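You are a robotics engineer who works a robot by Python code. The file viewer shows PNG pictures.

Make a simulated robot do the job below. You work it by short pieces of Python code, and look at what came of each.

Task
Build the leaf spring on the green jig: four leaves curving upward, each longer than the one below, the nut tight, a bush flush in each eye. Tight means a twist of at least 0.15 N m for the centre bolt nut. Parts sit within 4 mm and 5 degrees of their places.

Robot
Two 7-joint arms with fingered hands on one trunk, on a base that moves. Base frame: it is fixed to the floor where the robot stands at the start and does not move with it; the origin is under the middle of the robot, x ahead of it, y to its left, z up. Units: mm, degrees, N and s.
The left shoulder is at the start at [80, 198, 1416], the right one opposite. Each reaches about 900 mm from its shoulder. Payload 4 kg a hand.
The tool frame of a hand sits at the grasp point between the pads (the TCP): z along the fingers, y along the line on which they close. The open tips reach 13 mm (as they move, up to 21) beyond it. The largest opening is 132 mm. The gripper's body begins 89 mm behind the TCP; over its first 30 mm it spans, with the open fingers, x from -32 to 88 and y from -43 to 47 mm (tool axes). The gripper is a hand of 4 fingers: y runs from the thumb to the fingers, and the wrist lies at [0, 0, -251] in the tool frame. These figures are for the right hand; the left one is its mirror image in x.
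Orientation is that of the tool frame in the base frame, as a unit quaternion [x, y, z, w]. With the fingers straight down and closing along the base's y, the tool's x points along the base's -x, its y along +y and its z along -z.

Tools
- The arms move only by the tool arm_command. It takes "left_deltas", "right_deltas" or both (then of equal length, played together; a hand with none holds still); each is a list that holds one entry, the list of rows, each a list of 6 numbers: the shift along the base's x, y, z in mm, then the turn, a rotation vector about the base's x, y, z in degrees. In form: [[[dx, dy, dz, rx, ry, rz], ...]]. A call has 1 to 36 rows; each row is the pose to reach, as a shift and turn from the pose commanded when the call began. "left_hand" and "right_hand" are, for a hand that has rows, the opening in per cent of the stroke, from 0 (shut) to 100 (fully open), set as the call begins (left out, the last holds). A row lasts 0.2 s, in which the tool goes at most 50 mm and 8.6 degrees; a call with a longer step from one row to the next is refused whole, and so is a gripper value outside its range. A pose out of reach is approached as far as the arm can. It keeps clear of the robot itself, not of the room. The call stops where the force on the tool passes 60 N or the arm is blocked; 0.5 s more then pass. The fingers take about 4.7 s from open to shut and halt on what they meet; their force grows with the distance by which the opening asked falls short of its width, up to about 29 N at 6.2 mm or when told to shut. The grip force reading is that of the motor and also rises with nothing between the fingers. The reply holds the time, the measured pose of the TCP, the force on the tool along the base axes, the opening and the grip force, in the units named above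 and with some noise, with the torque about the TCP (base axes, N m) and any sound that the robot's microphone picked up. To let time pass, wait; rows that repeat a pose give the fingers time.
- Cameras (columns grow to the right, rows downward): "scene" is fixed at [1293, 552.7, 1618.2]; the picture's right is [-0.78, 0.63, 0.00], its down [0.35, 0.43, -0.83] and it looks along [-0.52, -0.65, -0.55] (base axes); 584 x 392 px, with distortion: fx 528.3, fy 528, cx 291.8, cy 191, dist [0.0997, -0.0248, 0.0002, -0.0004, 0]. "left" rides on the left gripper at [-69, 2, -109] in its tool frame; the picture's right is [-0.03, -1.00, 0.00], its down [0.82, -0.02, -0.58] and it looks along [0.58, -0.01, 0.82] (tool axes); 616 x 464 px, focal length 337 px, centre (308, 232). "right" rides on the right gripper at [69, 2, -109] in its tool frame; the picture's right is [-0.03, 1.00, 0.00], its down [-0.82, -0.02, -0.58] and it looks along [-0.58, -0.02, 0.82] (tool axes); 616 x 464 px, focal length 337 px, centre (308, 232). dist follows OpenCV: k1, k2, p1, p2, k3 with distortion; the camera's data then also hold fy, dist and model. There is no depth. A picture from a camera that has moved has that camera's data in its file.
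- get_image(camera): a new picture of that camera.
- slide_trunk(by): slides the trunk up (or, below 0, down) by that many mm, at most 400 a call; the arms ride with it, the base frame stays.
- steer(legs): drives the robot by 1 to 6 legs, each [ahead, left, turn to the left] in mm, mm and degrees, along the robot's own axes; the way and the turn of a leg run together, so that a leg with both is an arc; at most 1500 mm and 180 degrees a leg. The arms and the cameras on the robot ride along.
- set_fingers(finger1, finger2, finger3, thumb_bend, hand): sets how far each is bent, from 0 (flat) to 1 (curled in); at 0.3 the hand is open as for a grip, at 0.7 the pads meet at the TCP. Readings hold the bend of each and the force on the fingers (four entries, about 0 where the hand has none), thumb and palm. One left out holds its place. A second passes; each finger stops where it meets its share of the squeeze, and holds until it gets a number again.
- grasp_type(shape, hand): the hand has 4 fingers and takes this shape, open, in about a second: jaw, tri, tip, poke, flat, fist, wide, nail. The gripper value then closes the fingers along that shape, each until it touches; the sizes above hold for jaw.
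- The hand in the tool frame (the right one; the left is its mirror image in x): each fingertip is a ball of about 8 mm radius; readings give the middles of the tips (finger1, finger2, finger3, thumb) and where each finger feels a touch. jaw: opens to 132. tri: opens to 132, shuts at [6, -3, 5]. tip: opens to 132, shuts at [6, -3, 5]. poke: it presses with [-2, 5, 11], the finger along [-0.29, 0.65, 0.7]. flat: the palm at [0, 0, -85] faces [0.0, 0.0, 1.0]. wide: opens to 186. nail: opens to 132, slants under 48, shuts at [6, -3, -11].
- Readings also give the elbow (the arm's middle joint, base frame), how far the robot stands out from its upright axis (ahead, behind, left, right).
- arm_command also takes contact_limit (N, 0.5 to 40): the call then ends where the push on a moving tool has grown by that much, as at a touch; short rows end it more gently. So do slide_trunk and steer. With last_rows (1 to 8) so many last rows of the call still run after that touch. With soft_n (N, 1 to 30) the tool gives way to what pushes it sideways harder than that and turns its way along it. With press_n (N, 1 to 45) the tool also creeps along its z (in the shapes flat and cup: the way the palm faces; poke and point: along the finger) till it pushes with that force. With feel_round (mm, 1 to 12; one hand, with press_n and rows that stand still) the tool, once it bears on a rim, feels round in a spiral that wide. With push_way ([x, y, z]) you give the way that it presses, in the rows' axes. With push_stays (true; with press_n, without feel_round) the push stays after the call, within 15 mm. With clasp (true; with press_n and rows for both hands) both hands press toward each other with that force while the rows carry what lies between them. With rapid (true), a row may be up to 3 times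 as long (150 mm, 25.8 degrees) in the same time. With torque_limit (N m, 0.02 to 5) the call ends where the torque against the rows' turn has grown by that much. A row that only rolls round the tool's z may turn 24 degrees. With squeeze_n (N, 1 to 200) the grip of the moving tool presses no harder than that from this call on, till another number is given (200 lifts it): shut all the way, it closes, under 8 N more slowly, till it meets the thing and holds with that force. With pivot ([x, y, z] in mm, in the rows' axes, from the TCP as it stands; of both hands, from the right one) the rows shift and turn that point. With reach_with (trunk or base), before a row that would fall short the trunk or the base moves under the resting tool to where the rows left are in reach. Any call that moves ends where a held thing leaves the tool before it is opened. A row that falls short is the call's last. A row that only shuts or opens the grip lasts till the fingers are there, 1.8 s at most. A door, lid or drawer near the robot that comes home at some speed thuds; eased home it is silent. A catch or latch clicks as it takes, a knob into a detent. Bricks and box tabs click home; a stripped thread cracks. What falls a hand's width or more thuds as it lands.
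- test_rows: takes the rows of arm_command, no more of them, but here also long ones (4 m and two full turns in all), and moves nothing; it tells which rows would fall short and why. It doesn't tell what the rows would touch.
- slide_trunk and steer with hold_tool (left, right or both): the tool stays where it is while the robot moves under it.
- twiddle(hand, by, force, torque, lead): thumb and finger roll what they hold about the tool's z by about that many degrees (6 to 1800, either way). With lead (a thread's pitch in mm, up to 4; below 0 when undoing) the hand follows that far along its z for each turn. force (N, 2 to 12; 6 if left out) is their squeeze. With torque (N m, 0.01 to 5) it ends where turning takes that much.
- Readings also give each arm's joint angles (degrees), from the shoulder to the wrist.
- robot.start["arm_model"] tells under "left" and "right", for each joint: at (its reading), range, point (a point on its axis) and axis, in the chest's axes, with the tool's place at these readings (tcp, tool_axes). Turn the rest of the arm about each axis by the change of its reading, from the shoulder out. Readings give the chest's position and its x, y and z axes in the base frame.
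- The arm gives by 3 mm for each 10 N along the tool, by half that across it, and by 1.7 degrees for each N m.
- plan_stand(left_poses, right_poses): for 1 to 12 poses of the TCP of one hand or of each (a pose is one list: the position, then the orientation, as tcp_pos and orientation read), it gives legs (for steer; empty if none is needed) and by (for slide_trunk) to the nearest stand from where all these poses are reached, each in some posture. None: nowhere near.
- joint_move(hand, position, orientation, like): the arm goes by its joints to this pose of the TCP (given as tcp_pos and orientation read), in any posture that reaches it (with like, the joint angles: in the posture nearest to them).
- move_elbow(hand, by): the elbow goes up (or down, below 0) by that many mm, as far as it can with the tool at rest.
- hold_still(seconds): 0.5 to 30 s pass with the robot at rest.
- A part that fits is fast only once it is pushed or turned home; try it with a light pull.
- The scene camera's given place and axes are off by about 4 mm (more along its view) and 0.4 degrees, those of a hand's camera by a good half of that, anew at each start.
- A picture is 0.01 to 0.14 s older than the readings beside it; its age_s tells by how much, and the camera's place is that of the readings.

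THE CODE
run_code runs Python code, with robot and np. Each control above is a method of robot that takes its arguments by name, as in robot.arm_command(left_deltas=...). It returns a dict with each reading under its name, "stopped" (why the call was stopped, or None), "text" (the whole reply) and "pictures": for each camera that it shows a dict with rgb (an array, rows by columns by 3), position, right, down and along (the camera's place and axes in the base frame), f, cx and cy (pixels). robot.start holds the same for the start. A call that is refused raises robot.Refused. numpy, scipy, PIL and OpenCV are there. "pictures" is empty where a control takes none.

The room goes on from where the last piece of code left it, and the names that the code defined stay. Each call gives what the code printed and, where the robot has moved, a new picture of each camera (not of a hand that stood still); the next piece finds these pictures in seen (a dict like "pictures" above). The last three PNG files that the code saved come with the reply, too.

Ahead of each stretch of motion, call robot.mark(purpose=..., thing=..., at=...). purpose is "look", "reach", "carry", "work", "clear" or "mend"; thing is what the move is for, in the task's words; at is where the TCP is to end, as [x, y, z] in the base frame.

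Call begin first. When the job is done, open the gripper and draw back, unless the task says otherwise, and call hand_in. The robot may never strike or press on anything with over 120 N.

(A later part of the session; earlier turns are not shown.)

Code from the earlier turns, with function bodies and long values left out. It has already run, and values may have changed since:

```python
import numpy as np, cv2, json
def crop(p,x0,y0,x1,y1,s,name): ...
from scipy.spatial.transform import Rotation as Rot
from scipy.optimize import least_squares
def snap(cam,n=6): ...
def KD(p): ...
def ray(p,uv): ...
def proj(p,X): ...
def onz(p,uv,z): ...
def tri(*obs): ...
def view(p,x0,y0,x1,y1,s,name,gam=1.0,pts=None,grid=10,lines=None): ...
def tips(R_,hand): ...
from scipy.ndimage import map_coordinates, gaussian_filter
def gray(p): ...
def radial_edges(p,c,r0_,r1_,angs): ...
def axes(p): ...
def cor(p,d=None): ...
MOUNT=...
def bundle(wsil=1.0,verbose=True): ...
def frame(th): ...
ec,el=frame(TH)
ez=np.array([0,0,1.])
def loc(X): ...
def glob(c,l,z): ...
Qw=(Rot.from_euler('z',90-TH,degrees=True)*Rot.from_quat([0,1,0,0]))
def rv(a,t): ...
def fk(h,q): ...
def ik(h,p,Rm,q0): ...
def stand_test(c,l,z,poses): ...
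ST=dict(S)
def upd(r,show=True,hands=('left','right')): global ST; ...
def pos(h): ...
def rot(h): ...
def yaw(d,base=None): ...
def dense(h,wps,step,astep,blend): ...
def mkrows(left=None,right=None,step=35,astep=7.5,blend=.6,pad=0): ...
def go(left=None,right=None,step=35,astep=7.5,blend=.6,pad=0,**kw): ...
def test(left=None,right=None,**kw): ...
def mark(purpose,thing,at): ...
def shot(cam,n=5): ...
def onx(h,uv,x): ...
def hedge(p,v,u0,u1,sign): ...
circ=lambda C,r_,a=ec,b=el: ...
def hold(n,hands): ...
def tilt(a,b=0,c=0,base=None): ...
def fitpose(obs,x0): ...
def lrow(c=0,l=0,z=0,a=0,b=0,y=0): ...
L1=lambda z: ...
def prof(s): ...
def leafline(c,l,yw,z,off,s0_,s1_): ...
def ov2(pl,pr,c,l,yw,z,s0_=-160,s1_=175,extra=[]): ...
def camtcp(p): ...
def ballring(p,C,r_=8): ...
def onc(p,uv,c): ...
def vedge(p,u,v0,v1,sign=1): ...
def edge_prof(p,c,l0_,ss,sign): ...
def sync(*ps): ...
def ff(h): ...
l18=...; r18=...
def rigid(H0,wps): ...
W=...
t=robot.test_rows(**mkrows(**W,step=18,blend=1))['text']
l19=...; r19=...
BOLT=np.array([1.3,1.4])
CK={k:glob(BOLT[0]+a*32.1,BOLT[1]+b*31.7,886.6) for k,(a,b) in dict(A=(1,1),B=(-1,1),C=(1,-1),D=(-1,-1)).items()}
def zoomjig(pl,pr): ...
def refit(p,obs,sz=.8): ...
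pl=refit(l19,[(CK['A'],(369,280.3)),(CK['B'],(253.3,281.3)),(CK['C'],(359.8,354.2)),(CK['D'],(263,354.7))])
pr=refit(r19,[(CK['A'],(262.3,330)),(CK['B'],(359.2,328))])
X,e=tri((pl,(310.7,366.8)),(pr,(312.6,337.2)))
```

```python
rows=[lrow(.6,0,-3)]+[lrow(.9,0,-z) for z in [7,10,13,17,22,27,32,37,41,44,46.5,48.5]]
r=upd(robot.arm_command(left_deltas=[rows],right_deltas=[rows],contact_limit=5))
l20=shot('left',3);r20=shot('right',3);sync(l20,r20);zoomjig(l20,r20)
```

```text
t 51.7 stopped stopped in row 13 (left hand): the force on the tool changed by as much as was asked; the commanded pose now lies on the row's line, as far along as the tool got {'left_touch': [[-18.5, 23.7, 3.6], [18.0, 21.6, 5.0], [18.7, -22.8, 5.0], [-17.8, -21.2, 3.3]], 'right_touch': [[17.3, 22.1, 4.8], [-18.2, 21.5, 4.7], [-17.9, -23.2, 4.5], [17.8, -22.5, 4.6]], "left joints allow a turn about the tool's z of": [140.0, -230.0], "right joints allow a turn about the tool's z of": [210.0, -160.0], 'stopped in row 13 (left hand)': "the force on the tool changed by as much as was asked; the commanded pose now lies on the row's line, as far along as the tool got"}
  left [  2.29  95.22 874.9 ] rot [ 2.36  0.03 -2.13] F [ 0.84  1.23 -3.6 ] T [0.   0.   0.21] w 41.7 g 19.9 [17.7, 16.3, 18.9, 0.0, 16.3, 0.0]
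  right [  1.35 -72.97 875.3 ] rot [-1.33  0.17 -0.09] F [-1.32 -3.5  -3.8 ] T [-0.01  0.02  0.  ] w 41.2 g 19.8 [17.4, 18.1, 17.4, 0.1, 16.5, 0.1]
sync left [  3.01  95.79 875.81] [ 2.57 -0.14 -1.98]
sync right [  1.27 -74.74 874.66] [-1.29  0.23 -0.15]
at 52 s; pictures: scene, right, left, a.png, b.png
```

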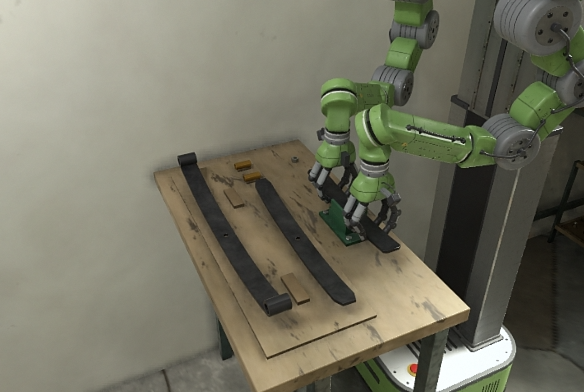

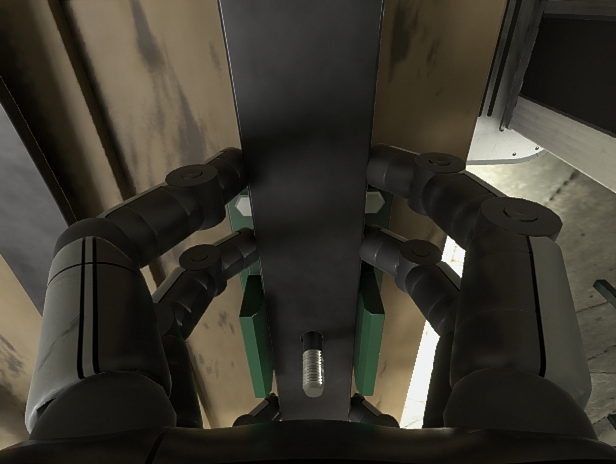

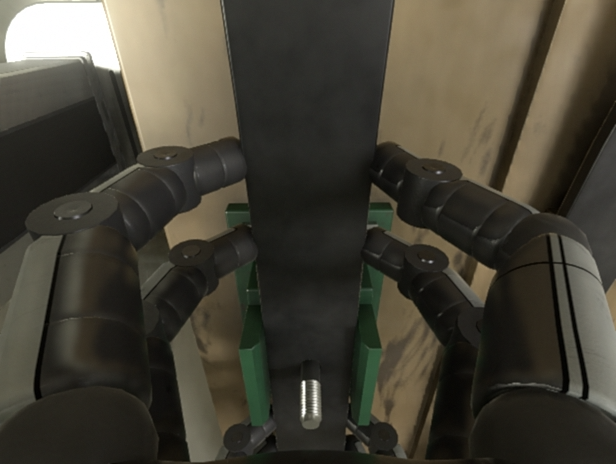

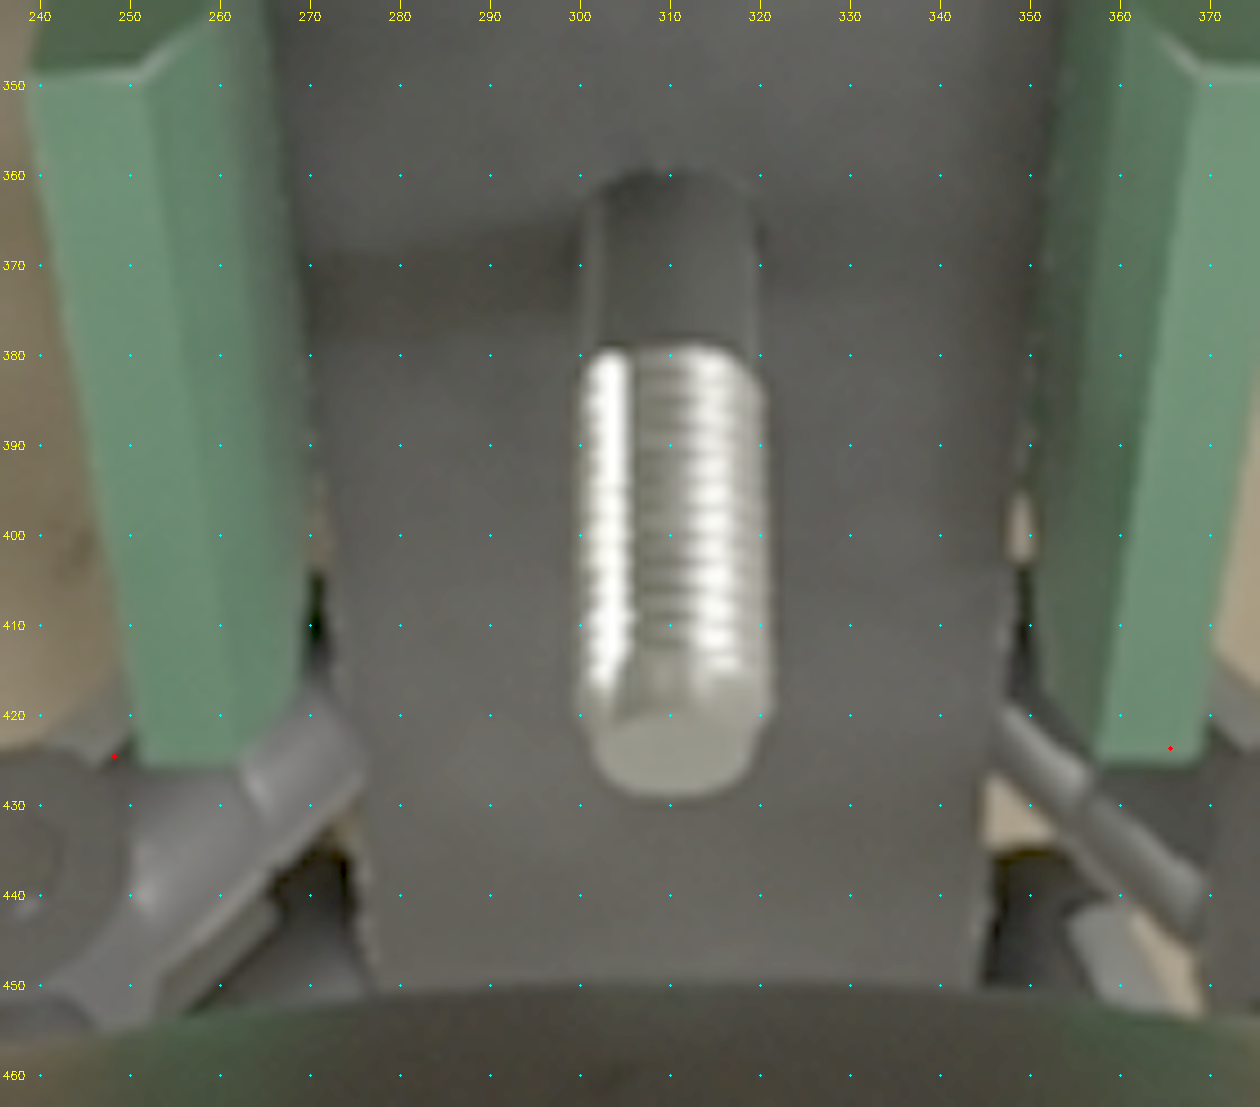

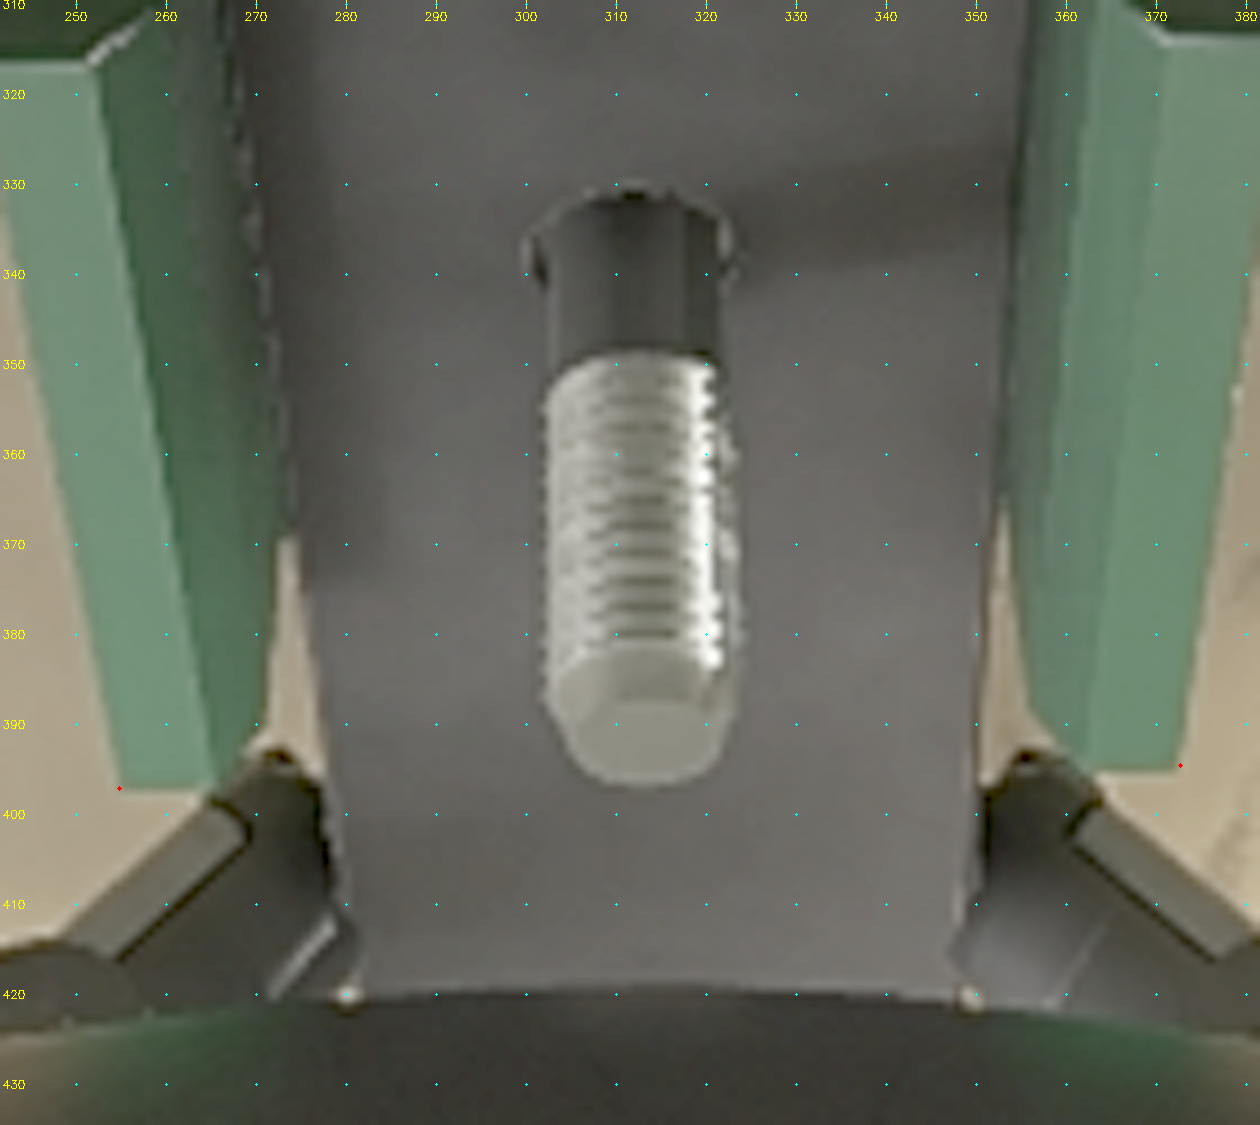

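```python
mark('clear','second leaf',pos('right')-[0,0,2])
rows=[lrow(0,-.3,-2)]*4
r=upd(robot.arm_command(left_deltas=[rows],right_deltas=[rows],left_hand=42,right_hand=42))
l21=shot('left',3);r21=shot('right',3);s21=shot('scene',8);sync(l21,r21)
view(cor(s21),165,140,405,340,6,'c.png',.55,grid=10,lines=[leafline(292.6,-61.6,0,843.5,o,-290,290) for o in(-22.2,22.2)]+[leafline(146.7,21,.8,843.5,o,-220,220) for o in(-22.2,22.2)],pts=[glob(146.7,21,843.5),glob(292.6,-61.6,843.5)])
zoomjig(l21,r21)
```

```text
t 52.9 stopped None {'left_mean force': [0.44, 0.48, 1.0], 'right_mean force': [-0.55, -0.49, 0.64], "left joints allow a turn about the tool's z of": [140.0, -230.0], "right joints allow a turn about the tool's z of": [210.0, -160.0]}
  left [  1.54  95.35 874.  ] rot [ 2.36  0.03 -2.13] F [ 0.02 -0.1   0.6 ] T [ 0.   -0.01  0.02] w 55.4 g 0.1 [0.0, 0.1, 0.0, 0.0, 0.1, 0.0]
  right [  0.33 -72.6  872.5 ] rot [-1.33  0.17 -0.09] F [-0.12  0.07  0.  ] T [-0.    0.01 -0.02] w 55.6 g 0.0 [0.0, 0.1, 0.1, 0.0, 0.1, 0.0]
sync left [  1.57  95.88 872.74] [ 2.28 -0.04 -2.1 ]
sync right [  1.51 -72.19 872.12] [-1.24  0.23 -0.07]
at 53 s; pictures: scene, right, left, c.png, a.png, b.png
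```

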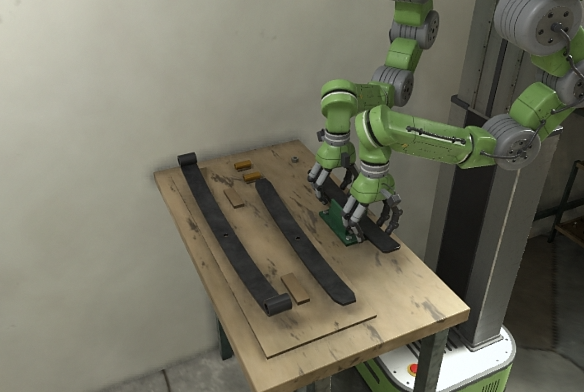

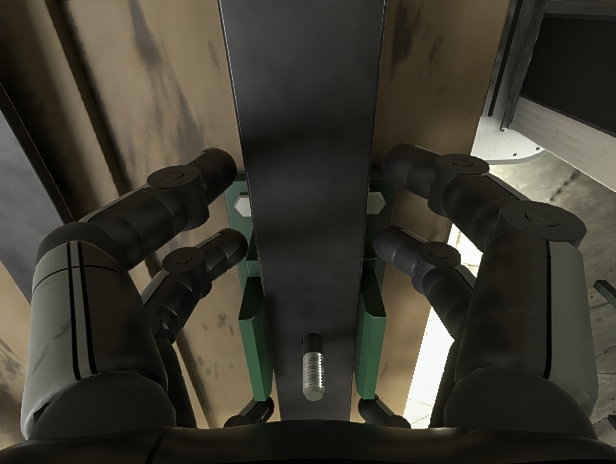

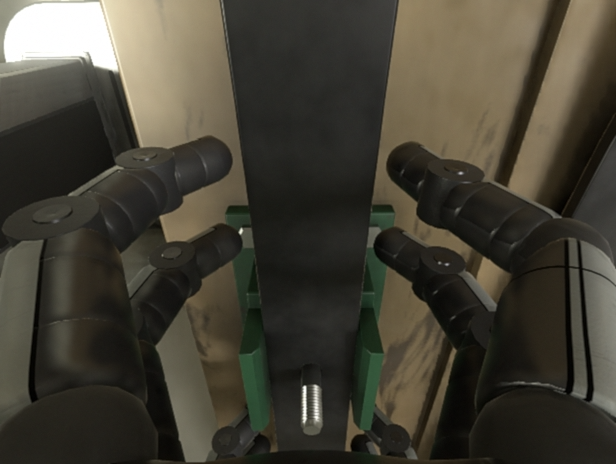

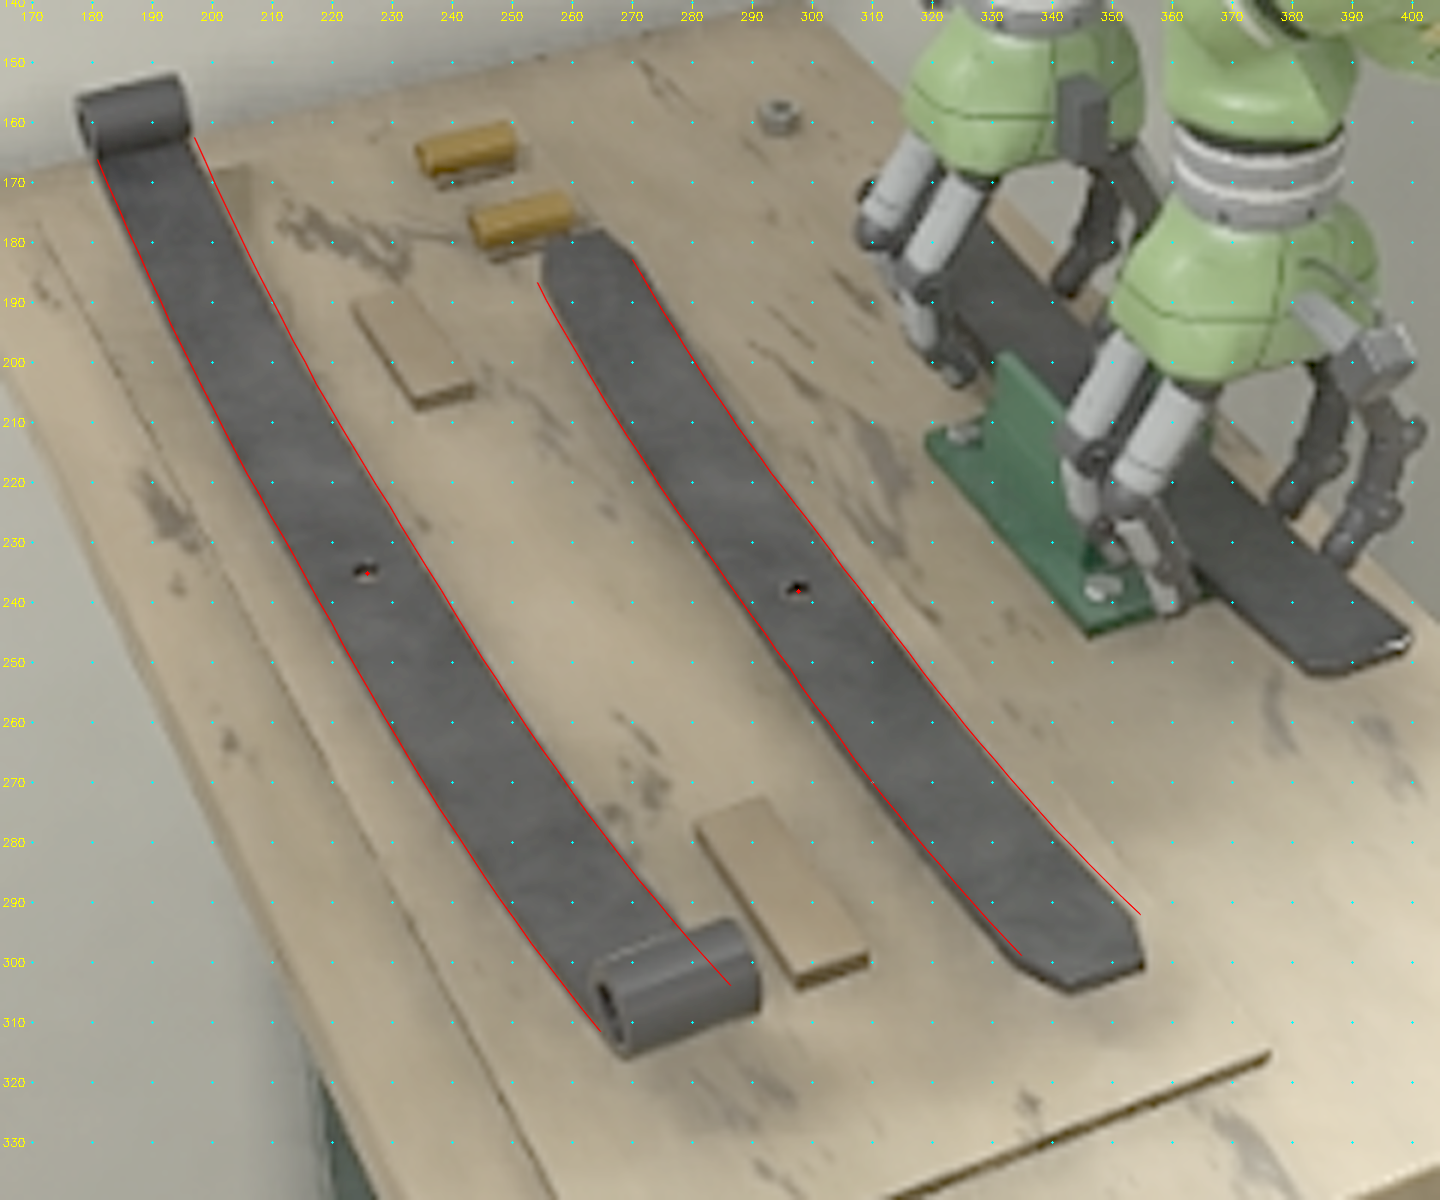

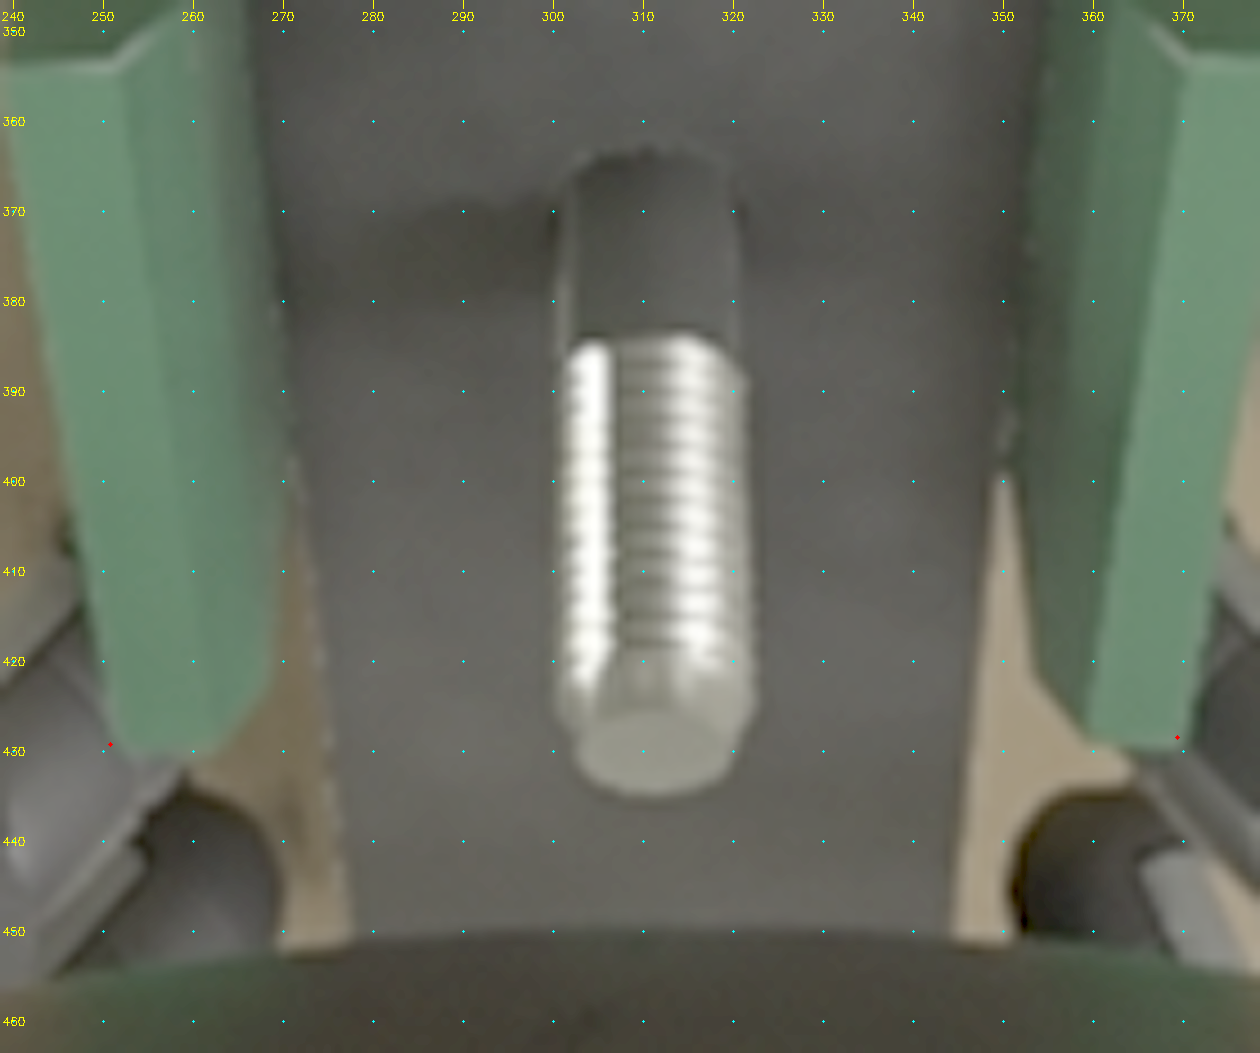

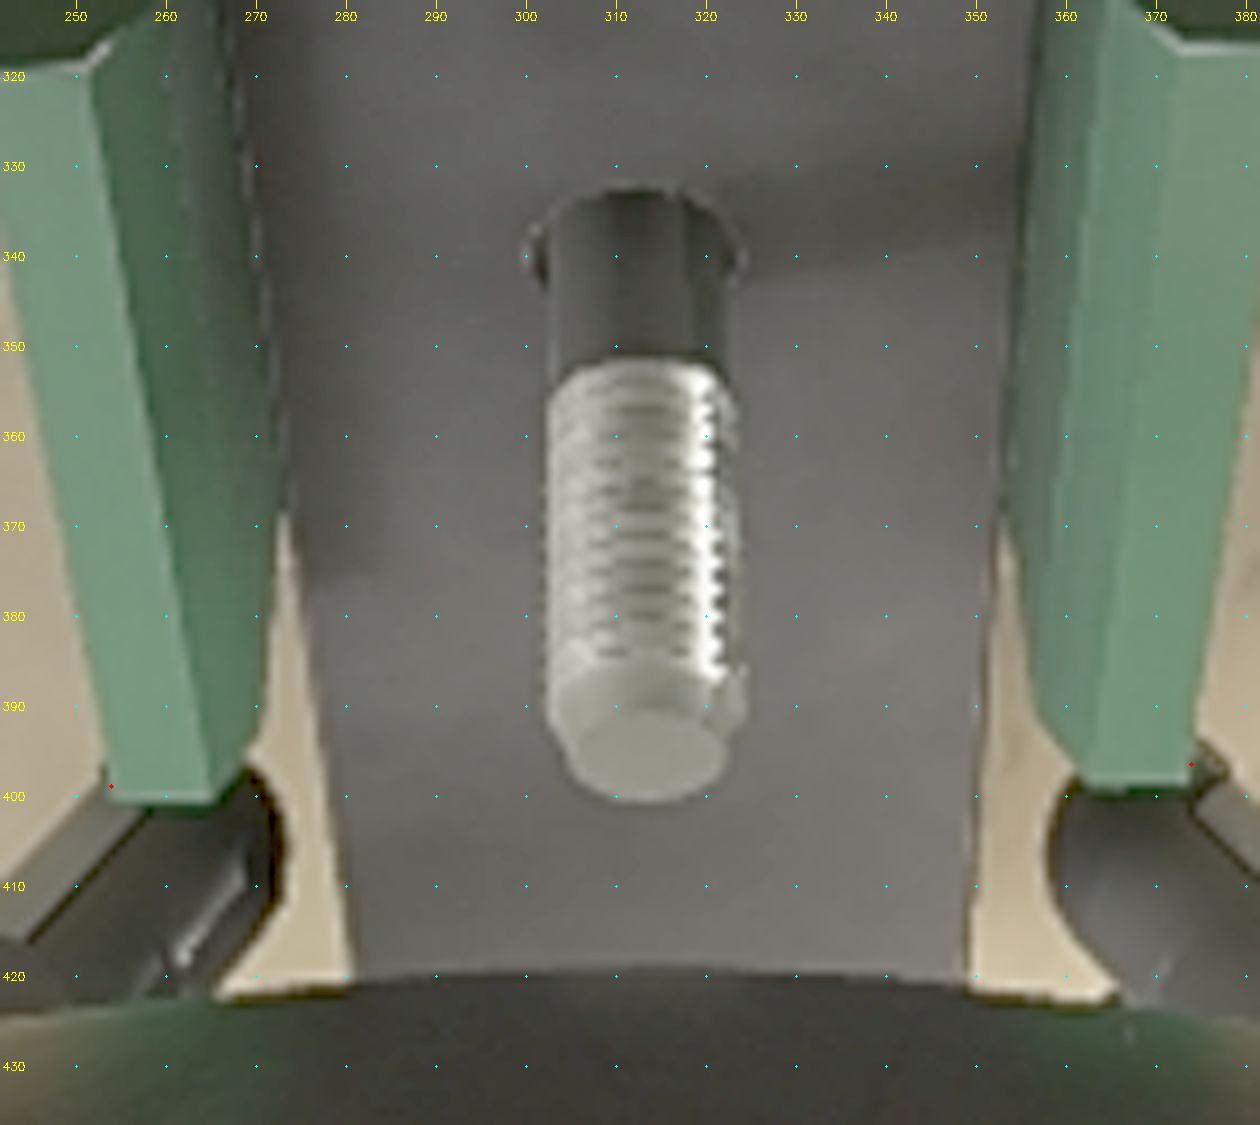

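```python
pl=refit(l21,[(CK['C'],(370.7,429.8)),(CK['D'],(252,430.3))]);pr=refit(r21,[(CK['A'],(253.8,400.6)),(CK['B'],(374,398.8))])
print('bolt top',loc(tri((pl,(311.3,430)),(pr,(313.5,395.3)))[0]),'hole',loc(tri((pl,(310.7,369.8)),(pr,(312.3,339.3)))[0]))
def grips(c,l,yw,s,z,tl_):
    t=np.radians(yw);return {h:(glob(c+k*s*np.sin(t),l+k*s*np.cos(t),z),yaw(-yw,tilt(k*tl_))) for h,k in(('left',1),('right',-1))}
def overto(G,zt):
    return {h:[(np.r_[pos(h)[:2],zt],rot(h)),(np.r_[G[h][0][:2]*.8+pos(h)[:2]*.2,zt],G[h][1]),(G[h][0]+[0,0,40],G[h][1]),(G[h][0]+[0,0,12],G[h][1])] for h in G}
def approach(G,zt,**kw):
    a=mkrows(**overto(G,zt),step=28)
    for k in a:
        last=np.array(a[k][0][-1]);a[k][0]+=[list(last-[0,0,d,0,0,0]) for d in(5,9,12)]
    t=robot.test_rows(**a)['text'];print(t[:200]);assert t.startswith('every')
    return upd(robot.arm_command(**a,**kw))
G=grips(146.7,21,1.15,85,846.8,2.5)
mark('reach','third leaf',G['right'][0])
r=approach(G,915)
l22=shot('left',3);r22=shot('right',3);sync(l22,r22)
def prof(s): return np.interp(abs(s),[0,40,60,80,100,120,140,160,180,200,220,242,295],[0,0,.3,1,2,3.3,5.3,8.1,10.8,13.6,17,21.3,36])
ov2(l22,r22,146.7,21,1.15,843.8)
```

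```text
shift [-0.67  0.35 -0.46] [-0.  -0.2 -0.   0.1]
shift [-0.02 -0.7  -0.71] [-0.   0.3  0.  -0.4]
bolt top [  1.26   1.46 902.43] hole [  1.27   1.79 872.14]
every row is in reach
left fingertips at the last pose, as now bent (base frame): [[684.0, -84.0, 844.0], [675.0, -119.0, 843.0], [744.0, -137.0, 843.0], [752.0, -102.0, 844.0]]
right fingertips at th
t 56.1 stopped None {"left joints allow a turn about the tool's z of": [140.0, -230.0], "right joints allow a turn about the tool's z of": [200.0, -160.0]}
  left [147.45 105.55 849.5 ] rot [ 2.78 -0.   -1.07] F [-0.66 -0.67 -0.6 ] T [0.02 0.   0.01] w 55.1 g 0.2 [0.0, 0.0, 0.0, 0.0, 0.1, 0.0]
  right [143.98 -65.   846.8 ] rot [-2.57 -0.3  -1.3 ] F [-0.27 -0.17 -0.7 ] T [-0.01  0.01  0.05] w 55.6 g 0.1 [0.0, 0.0, 0.0, 0.0, 0.0, 0.0]
sync left [148.25 105.21 848.68] [ 2.69 -0.12 -1.13]
sync right [144.85 -65.19 849.3 ] [-2.51 -0.17 -1.13]
at 56 s; pictures: scene, right, left, a.png, b.png
```

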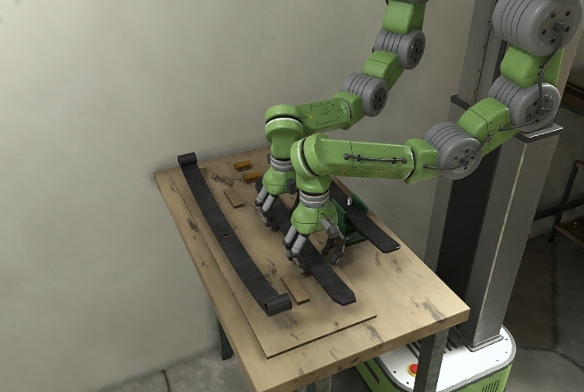

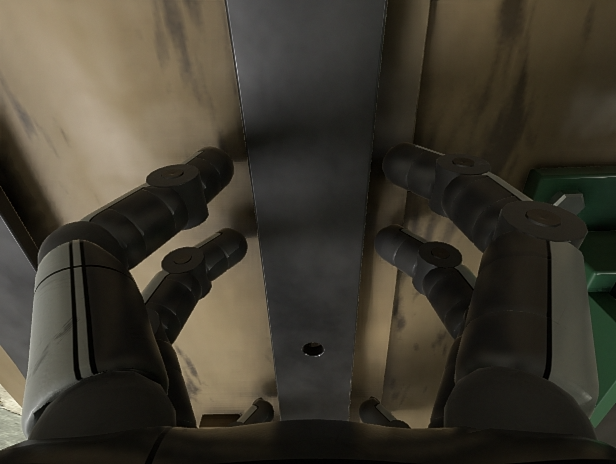

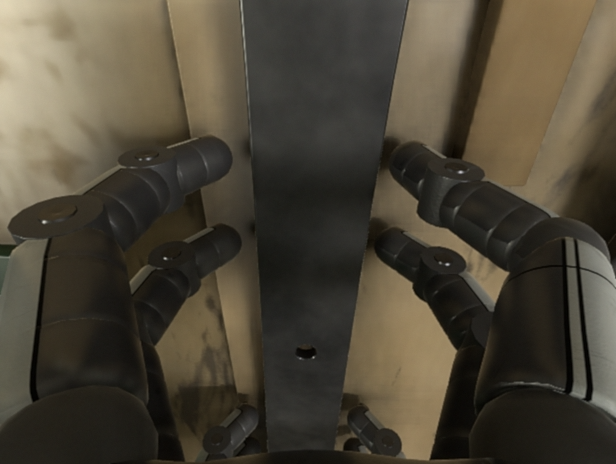

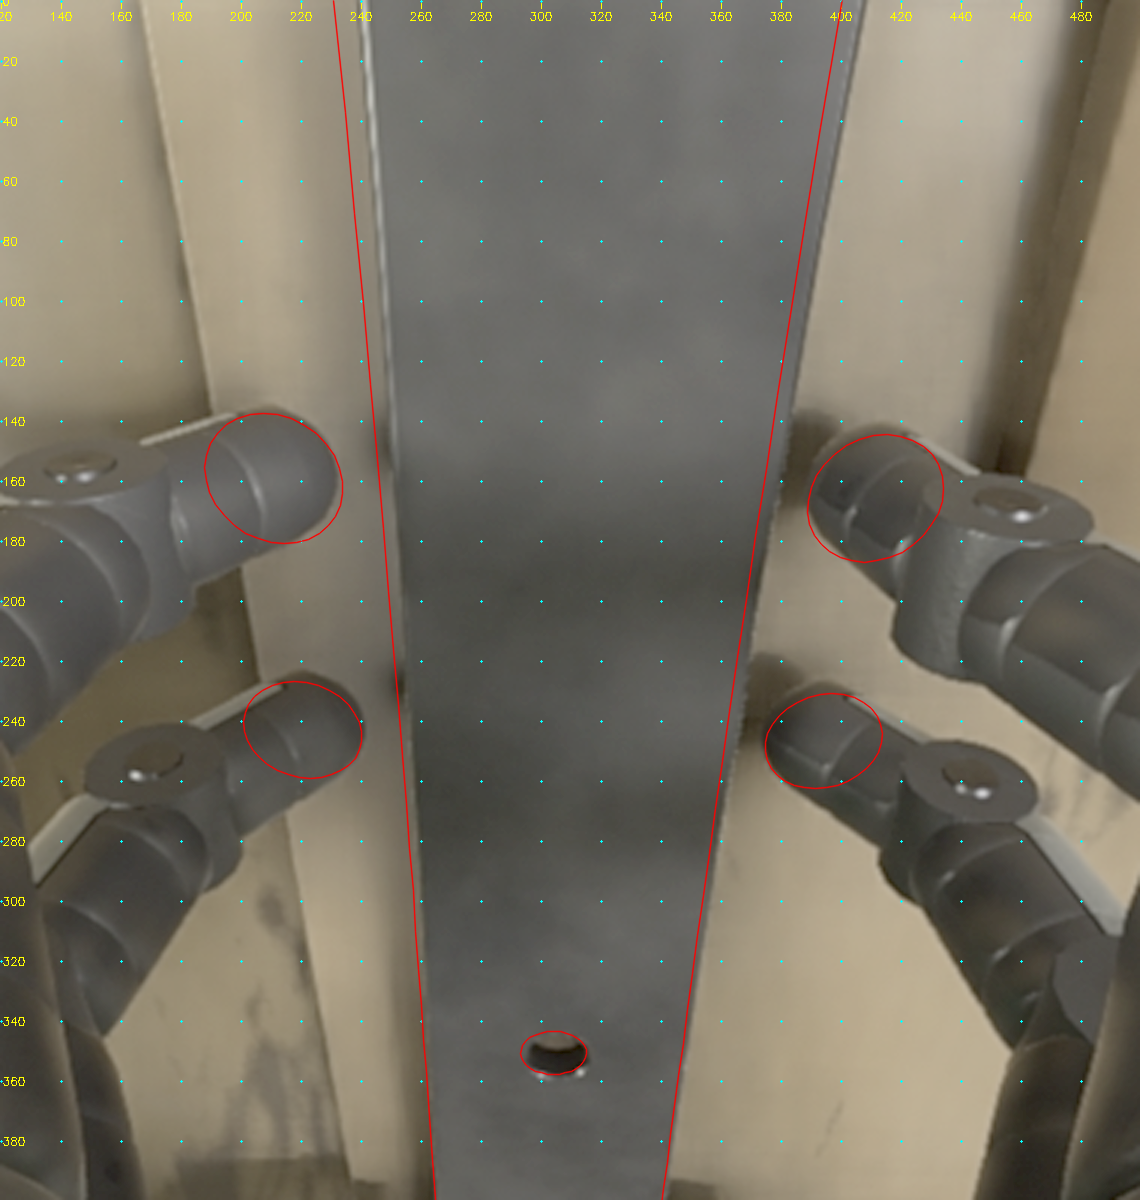

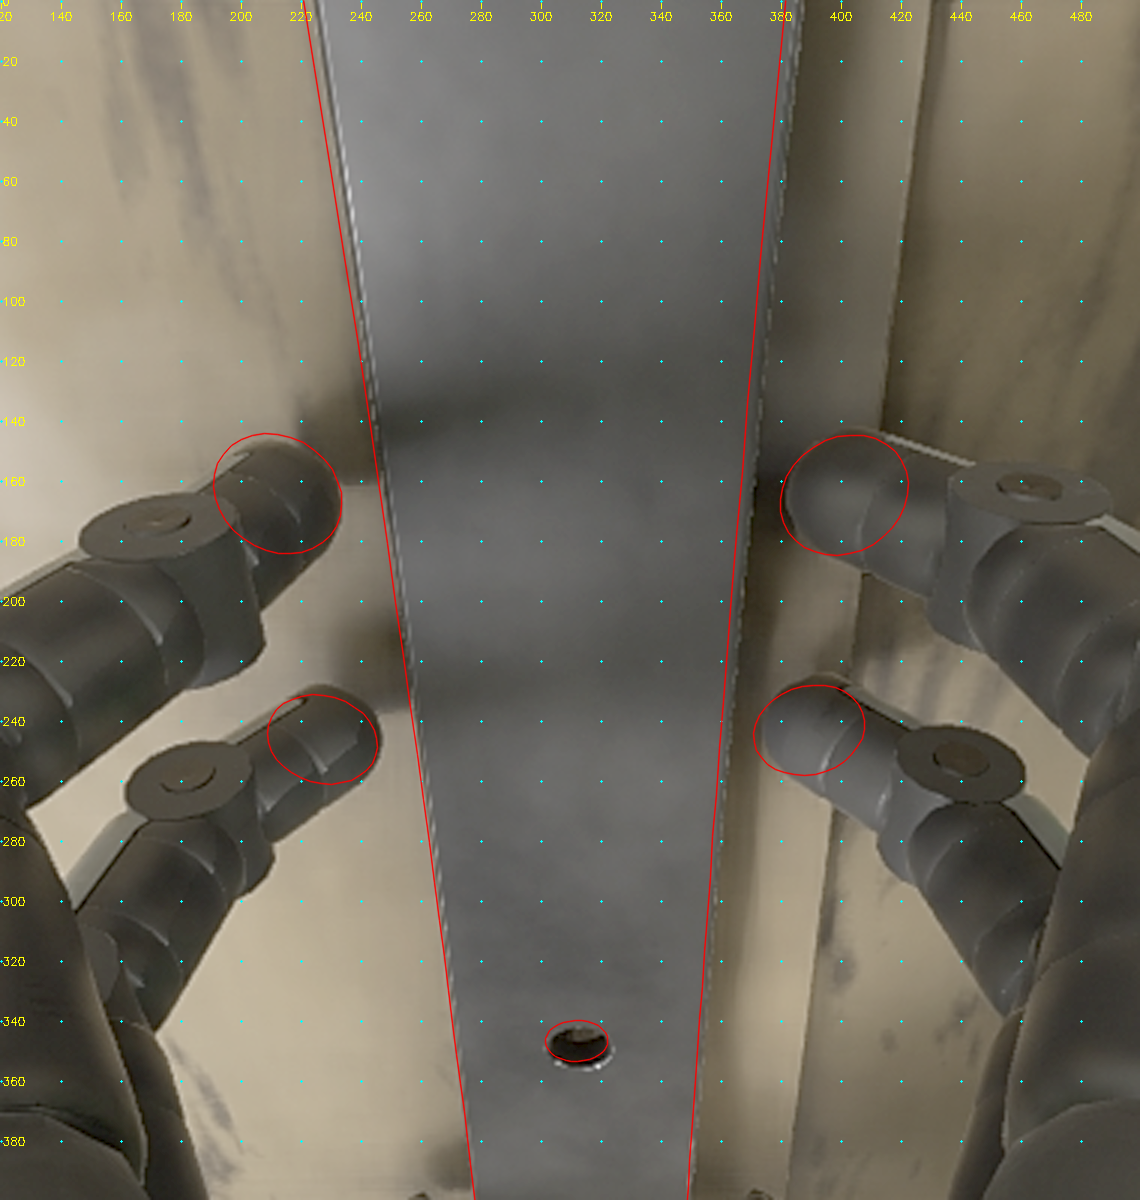

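```python
def edges_at(p,v,ug):
    im=p['rgb'].astype(float);g=gaussian_filter(im[...,0]-im[...,2]*np.median(im[v-3:v+4,295:325,0]/im[v-3:v+4,295:325,2]),(1.2,.6));out=[]
    for u,sg in zip(ug,(-1,1)):
        us=np.arange(u-14,u+14,.1);pr=map_coordinates(g,[np.full(len(us),v),us],order=3);out.append(us[np.argmax(sg*np.gradient(pr))])
    return out
def inhand(p,W=44.8,vs=(10,30,50,70,90,110,200,210,290,310,330)):
    m=cor(MOUNT[p['cam']]);res=[]
    for v in vs:
        hw=82-v*.117;e=edges_at(p,v,(309-hw,309+hw))
        a,b=[onz(m,(u,v),0) for u in e];k=W/abs(a[1]-b[1]);C=m['position']+((a+b)/2-m['position'])*k;res.append(C)
    res=np.array(res);print(p['cam'],'x',res[:,0].round(0),'\n   y',res[:,1].round(1),'\n   z',res[:,2].round(1))
for p in(l18,r18,l22,r22): inhand(p)
print(loc(tri((cor(l22),(305.7,351.7)),(cor(r22),(313,348.7)))[0]))
```

```text
left x [-63. -59. -54. -49. -43. -37.  -5.  -1.  39.  53.  67.] 
   y [ 2.   1.7  1.6  1.5  1.3  1.1  0.2 -0.  -1.6 -1.8 -2.4] 
   z [-0.4 -0.  -0.2  0.1  0.6  0.9  1.7  1.7 -0.3  0.5  0.1]
right x [ 68.  63.  58.  53.  47.  41.   6.   1. -43. -56. -71.] 
   y [-0.4 -0.3 -0.2 -0.1 -0.  -0.   0.1  0.1 -0.   0.1  0. ] 
   z [-2.6 -2.2 -1.7 -0.9 -0.4 -0.2  1.9  1.8  1.2  0.4  0.9]
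left x [-63. -59. -54. -48. -43. -37.  -2.   1.  42.  55.  70.] 
   y [-2.1 -2.2 -2.2 -2.2 -2.1 -2.1 -1.7 -1.9 -1.2 -1.3 -1. ] 
   z [4.5 3.9 3.6 4.3 4.2 4.5 6.9 4.3 2.6 2.7 2.6]
right x [ 68.  63.  58.  52.  46.  40.   5.  -0. -45. -58. -72.] 
   y [1.3 1.1 1.2 1.1 1.2 0.8 0.8 1.1 0.8 0.6 0.5] 
   z [0.8 1.8 1.9 2.9 2.6 2.2 3.9 3.8 3.2 2.7 1.2]
[146.8   21.51 844.83]
at 56 s; pictures: none, as the robot has not moved
```

```python
r=upd(robot.arm_command(left_deltas=[[lrow(1.5,0,-2.6,0,0,-.6)]*5],right_deltas=[[lrow(-.8,0,-2.1,0,0,-.2)]*5],left_hand=27,right_hand=27,squeeze_n=20))
l23=shot('left',2);r23=shot('right',2);inhand(l23);inhand(r23)
assert r['stopped'] is None and min(ff('left').min(),ff('right').min())>10
mark('carry','third leaf',glob(1.3,-85,880))
rows=[lrow(z=z) for z in(3,9,16,22,25)]
r=upd(robot.arm_command(left_deltas=[rows],right_deltas=[rows]))
l24=shot('left',2);r24=shot('right',2);inhand(l24);inhand(r24)
```

```text
t 58.1 stopped None {'left_mean force': [-0.01, -0.21, -0.33], 'left_touch': [[-17.9, 22.8, 5.6], [17.5, 23.0, 5.5], [18.0, -21.7, 4.8], [-18.4, -22.3, 5.5]], 'right_mean force': [0.26, 0.14, -0.38], 'right_touch': [[17.8, 21.9, 4.7], [-17.2, 22.0, 5.4], [-18.5, -23.1, 4.8], [19.1, -22.9, 4.8]], "left joints allow a turn about the tool's z of": [140.0, -230.0], "right joints allow a turn about the tool's z of": [200.0, -160.0]}
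  left [149.1  105.12 845.8 ] rot [ 2.61 -0.02 -1.55] F [-1.15 -1.2  -2.5 ] T [ 0.   -0.01 -0.06] w 40.0 g 19.8 [16.7, 18.4, 17.3, 0.0, 17.6, 0.1]
  right [146.34 -64.96 844.7 ] rot [-2.59 -0.14 -1.3 ] F [ 0.87  1.54 -2.1 ] T [-0.02 -0.04 -0.08] w 40.3 g 19.8 [18.0, 17.0, 18.3, 0.1, 17.2, 0.1]
left x [-63. -59. -54. -49. -43. -37.  -4.   0.  39.  52.  66.] 
   y [-0.1 -0.1 -0.  -0.  -0.  -0.1  0.2  0.2  0.3  0.5  0.6] 
   z [-0.8 -0.2  0.1  0.4  0.7  1.   3.3  2.8 -1.  -0.3 -0.8]
right x [ 68.  63.  58.  52.  47.  41.   6.   2. -41. -54. -68.] 
   y [ 0.5  0.4  0.4  0.3  0.5  0.5  0.3  0.2 -0.2 -0.2 -0.3] 
   z [-2.3 -2.1 -1.6 -0.6 -0.3 -0.2  0.9  0.6 -0.6 -0.7 -1.9]
t 60.2 stopped None {'left_touch': [[-17.5, 22.9, 4.4], [17.8, 23.0, 4.7], [17.9, -21.9, 5.3], [-18.2, -21.5, 5.5]], 'right_touch': [[17.1, 21.8, 4.8], [-17.6, 22.4, 5.5], [-18.2, -22.9, 5.0], [19.8, -23.1, 4.5]], "left joints allow a turn about the tool's z of": [140.0, -240.0], "right joints allow a turn about the tool's z of": [210.0, -160.0]}
  left [148.79 105.56 872.  ] rot [ 2.68  0.07 -1.55] F [-0.6   0.37 -6.1 ] T [ 0.04 -0.01 -0.08] w 40.0 g 19.9 [16.8, 18.7, 17.0, 0.0, 17.6, 0.0]
  right [142.92 -64.84 872.  ] rot [-2.66 -0.23 -1.3 ] F [ 2.02  0.58 -5.1 ] T [ 0.02 -0.04 -0.09] w 40.3 g 20.1 [18.0, 16.9, 18.5, 0.0, 17.2, 0.1]
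left x [-63. -59. -54. -49. -43. -38.  -5.   0.  38.  52.  66.] 
   y [-0.1 -0.1 -0.1 -0.1 -0.  -0.1 -0.3  0.2  0.3  0.4  0.5] 
   z [-0.8 -0.4 -0.3  0.3  0.4  0.6  1.4  2.9 -1.1 -0.3 -0.7]
right x [ 68.  63.  58.  53.  47.  41.   6.   2. -40. -55. -68.] 
   y [ 0.4  0.4  0.4  0.4  0.2  0.5  0.1  0.2 -0.2 -0.4 -0.6] 
   z [-2.1 -2.  -1.7 -1.3 -1.2 -0.1  0.7  1.  -0.9 -0.2 -1.4]
at 60 s; pictures: scene, right, left
```

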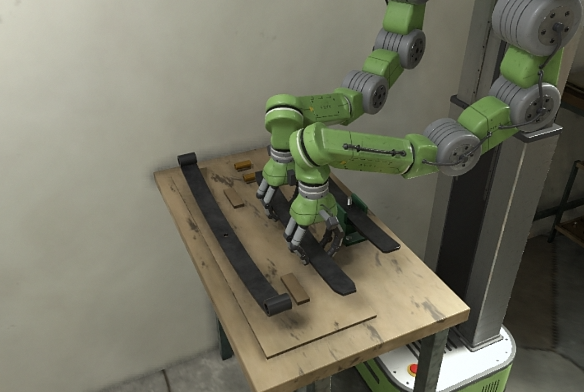

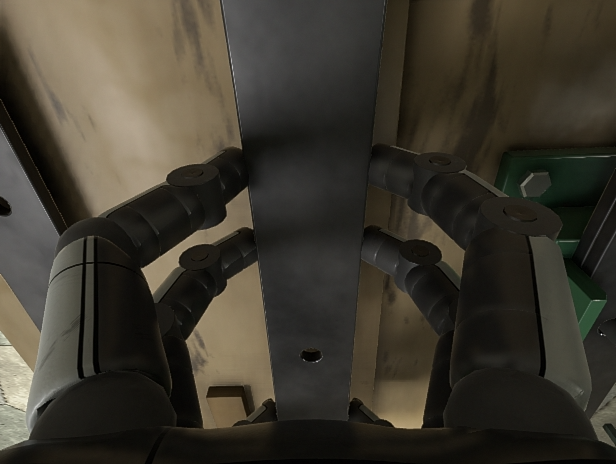

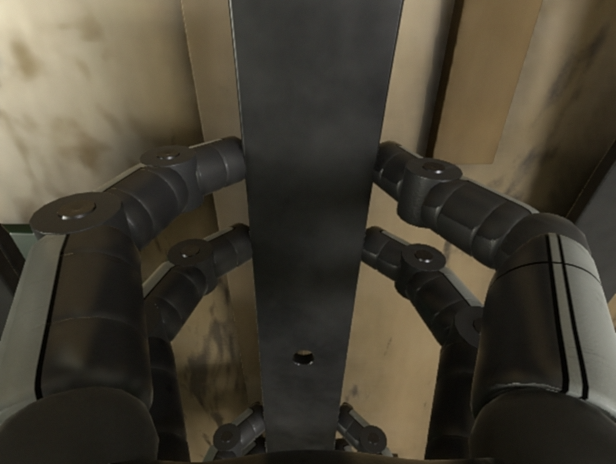

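```python
def sync2(*ps):
    for p in ps:
        h=p['cam'];t,Rm=camtcp(p);ST[h+'_tcp_pos']=(t+np.array(p['st'][h+'_tcp_pos']))/2;ST[h+'_orientation']=Rot.from_matrix(Rm).as_quat()
        print('sync',h,loc(pos(h)),np.stack([ec,el,ez])@(Rot.from_matrix(Rm)*Qw.inv()).as_rotvec(degrees=True))
sync2(l24,r24)
H0=tri((cor(l24),(303.3,357.7)),(cor(r24),(311,355.3)))[0];print(loc(H0))
W=rigid(H0,[(H0+[-2,0,40],(0,0,.2)),(glob(90,12,921),(0,0,.8)),(glob(1.3,1.4,918),(0,0,1.6))])
t=robot.test_rows(**mkrows(**W,step=16,blend=1))['text'];print(t[:100]);assert t.startswith('every')
r=go(**W,step=16,blend=1)
l25=shot('left',3);r25=shot('right',3);sync2(l25,r25);zoomjig(l25,r25)
```

```text
sync left [149.47 105.68 872.15] [ 2.67 -0.01 -1.68]
sync right [143.72 -65.1  871.39] [-2.62 -0.24 -1.27]
[147.21  20.54 870.94]
every row is in reach
left fingertips at the last pose, as now bent (base frame): [[543.0, -71.0, 91
t 63.7 stopped None {'left_touch': [[-17.8, 22.2, 5.3], [17.4, 23.2, 5.2], [18.6, -22.2, 5.5], [-18.0, -22.1, 5.6]], 'right_touch': [[17.7, 22.2, 5.0], [-18.2, 21.7, 5.2], [-18.1, -23.2, 4.4], [19.6, -22.9, 4.8]], "left joints allow a turn about the tool's z of": [130.0, -230.0], "right joints allow a turn about the tool's z of": [210.0, -150.0]}
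  left [  1.75  85.43 919.4 ] rot [ 2.7  -0.09  0.08] F [-0.58  0.27 -5.5 ] T [ 0.05  0.02 -0.08] w 40.0 g 19.9 [17.1, 18.7, 17.4, 0.0, 17.8, 0.0]
  right [ -0.68 -85.18 917.3 ] rot [-2.49 -0.37  0.24] F [ 0.29  0.07 -4.6 ] T [ 0.07 -0.02 -0.04] w 40.3 g 19.8 [17.9, 17.7, 18.6, 0.1, 17.6, 0.1]
sync left [  1.47  86.   919.31] [ 2.66 -0.18 -0.04]
sync right [  0.27 -84.7  917.14] [-2.44 -0.33  0.18]
at 64 s; pictures: scene, right, left, a.png, b.png
```

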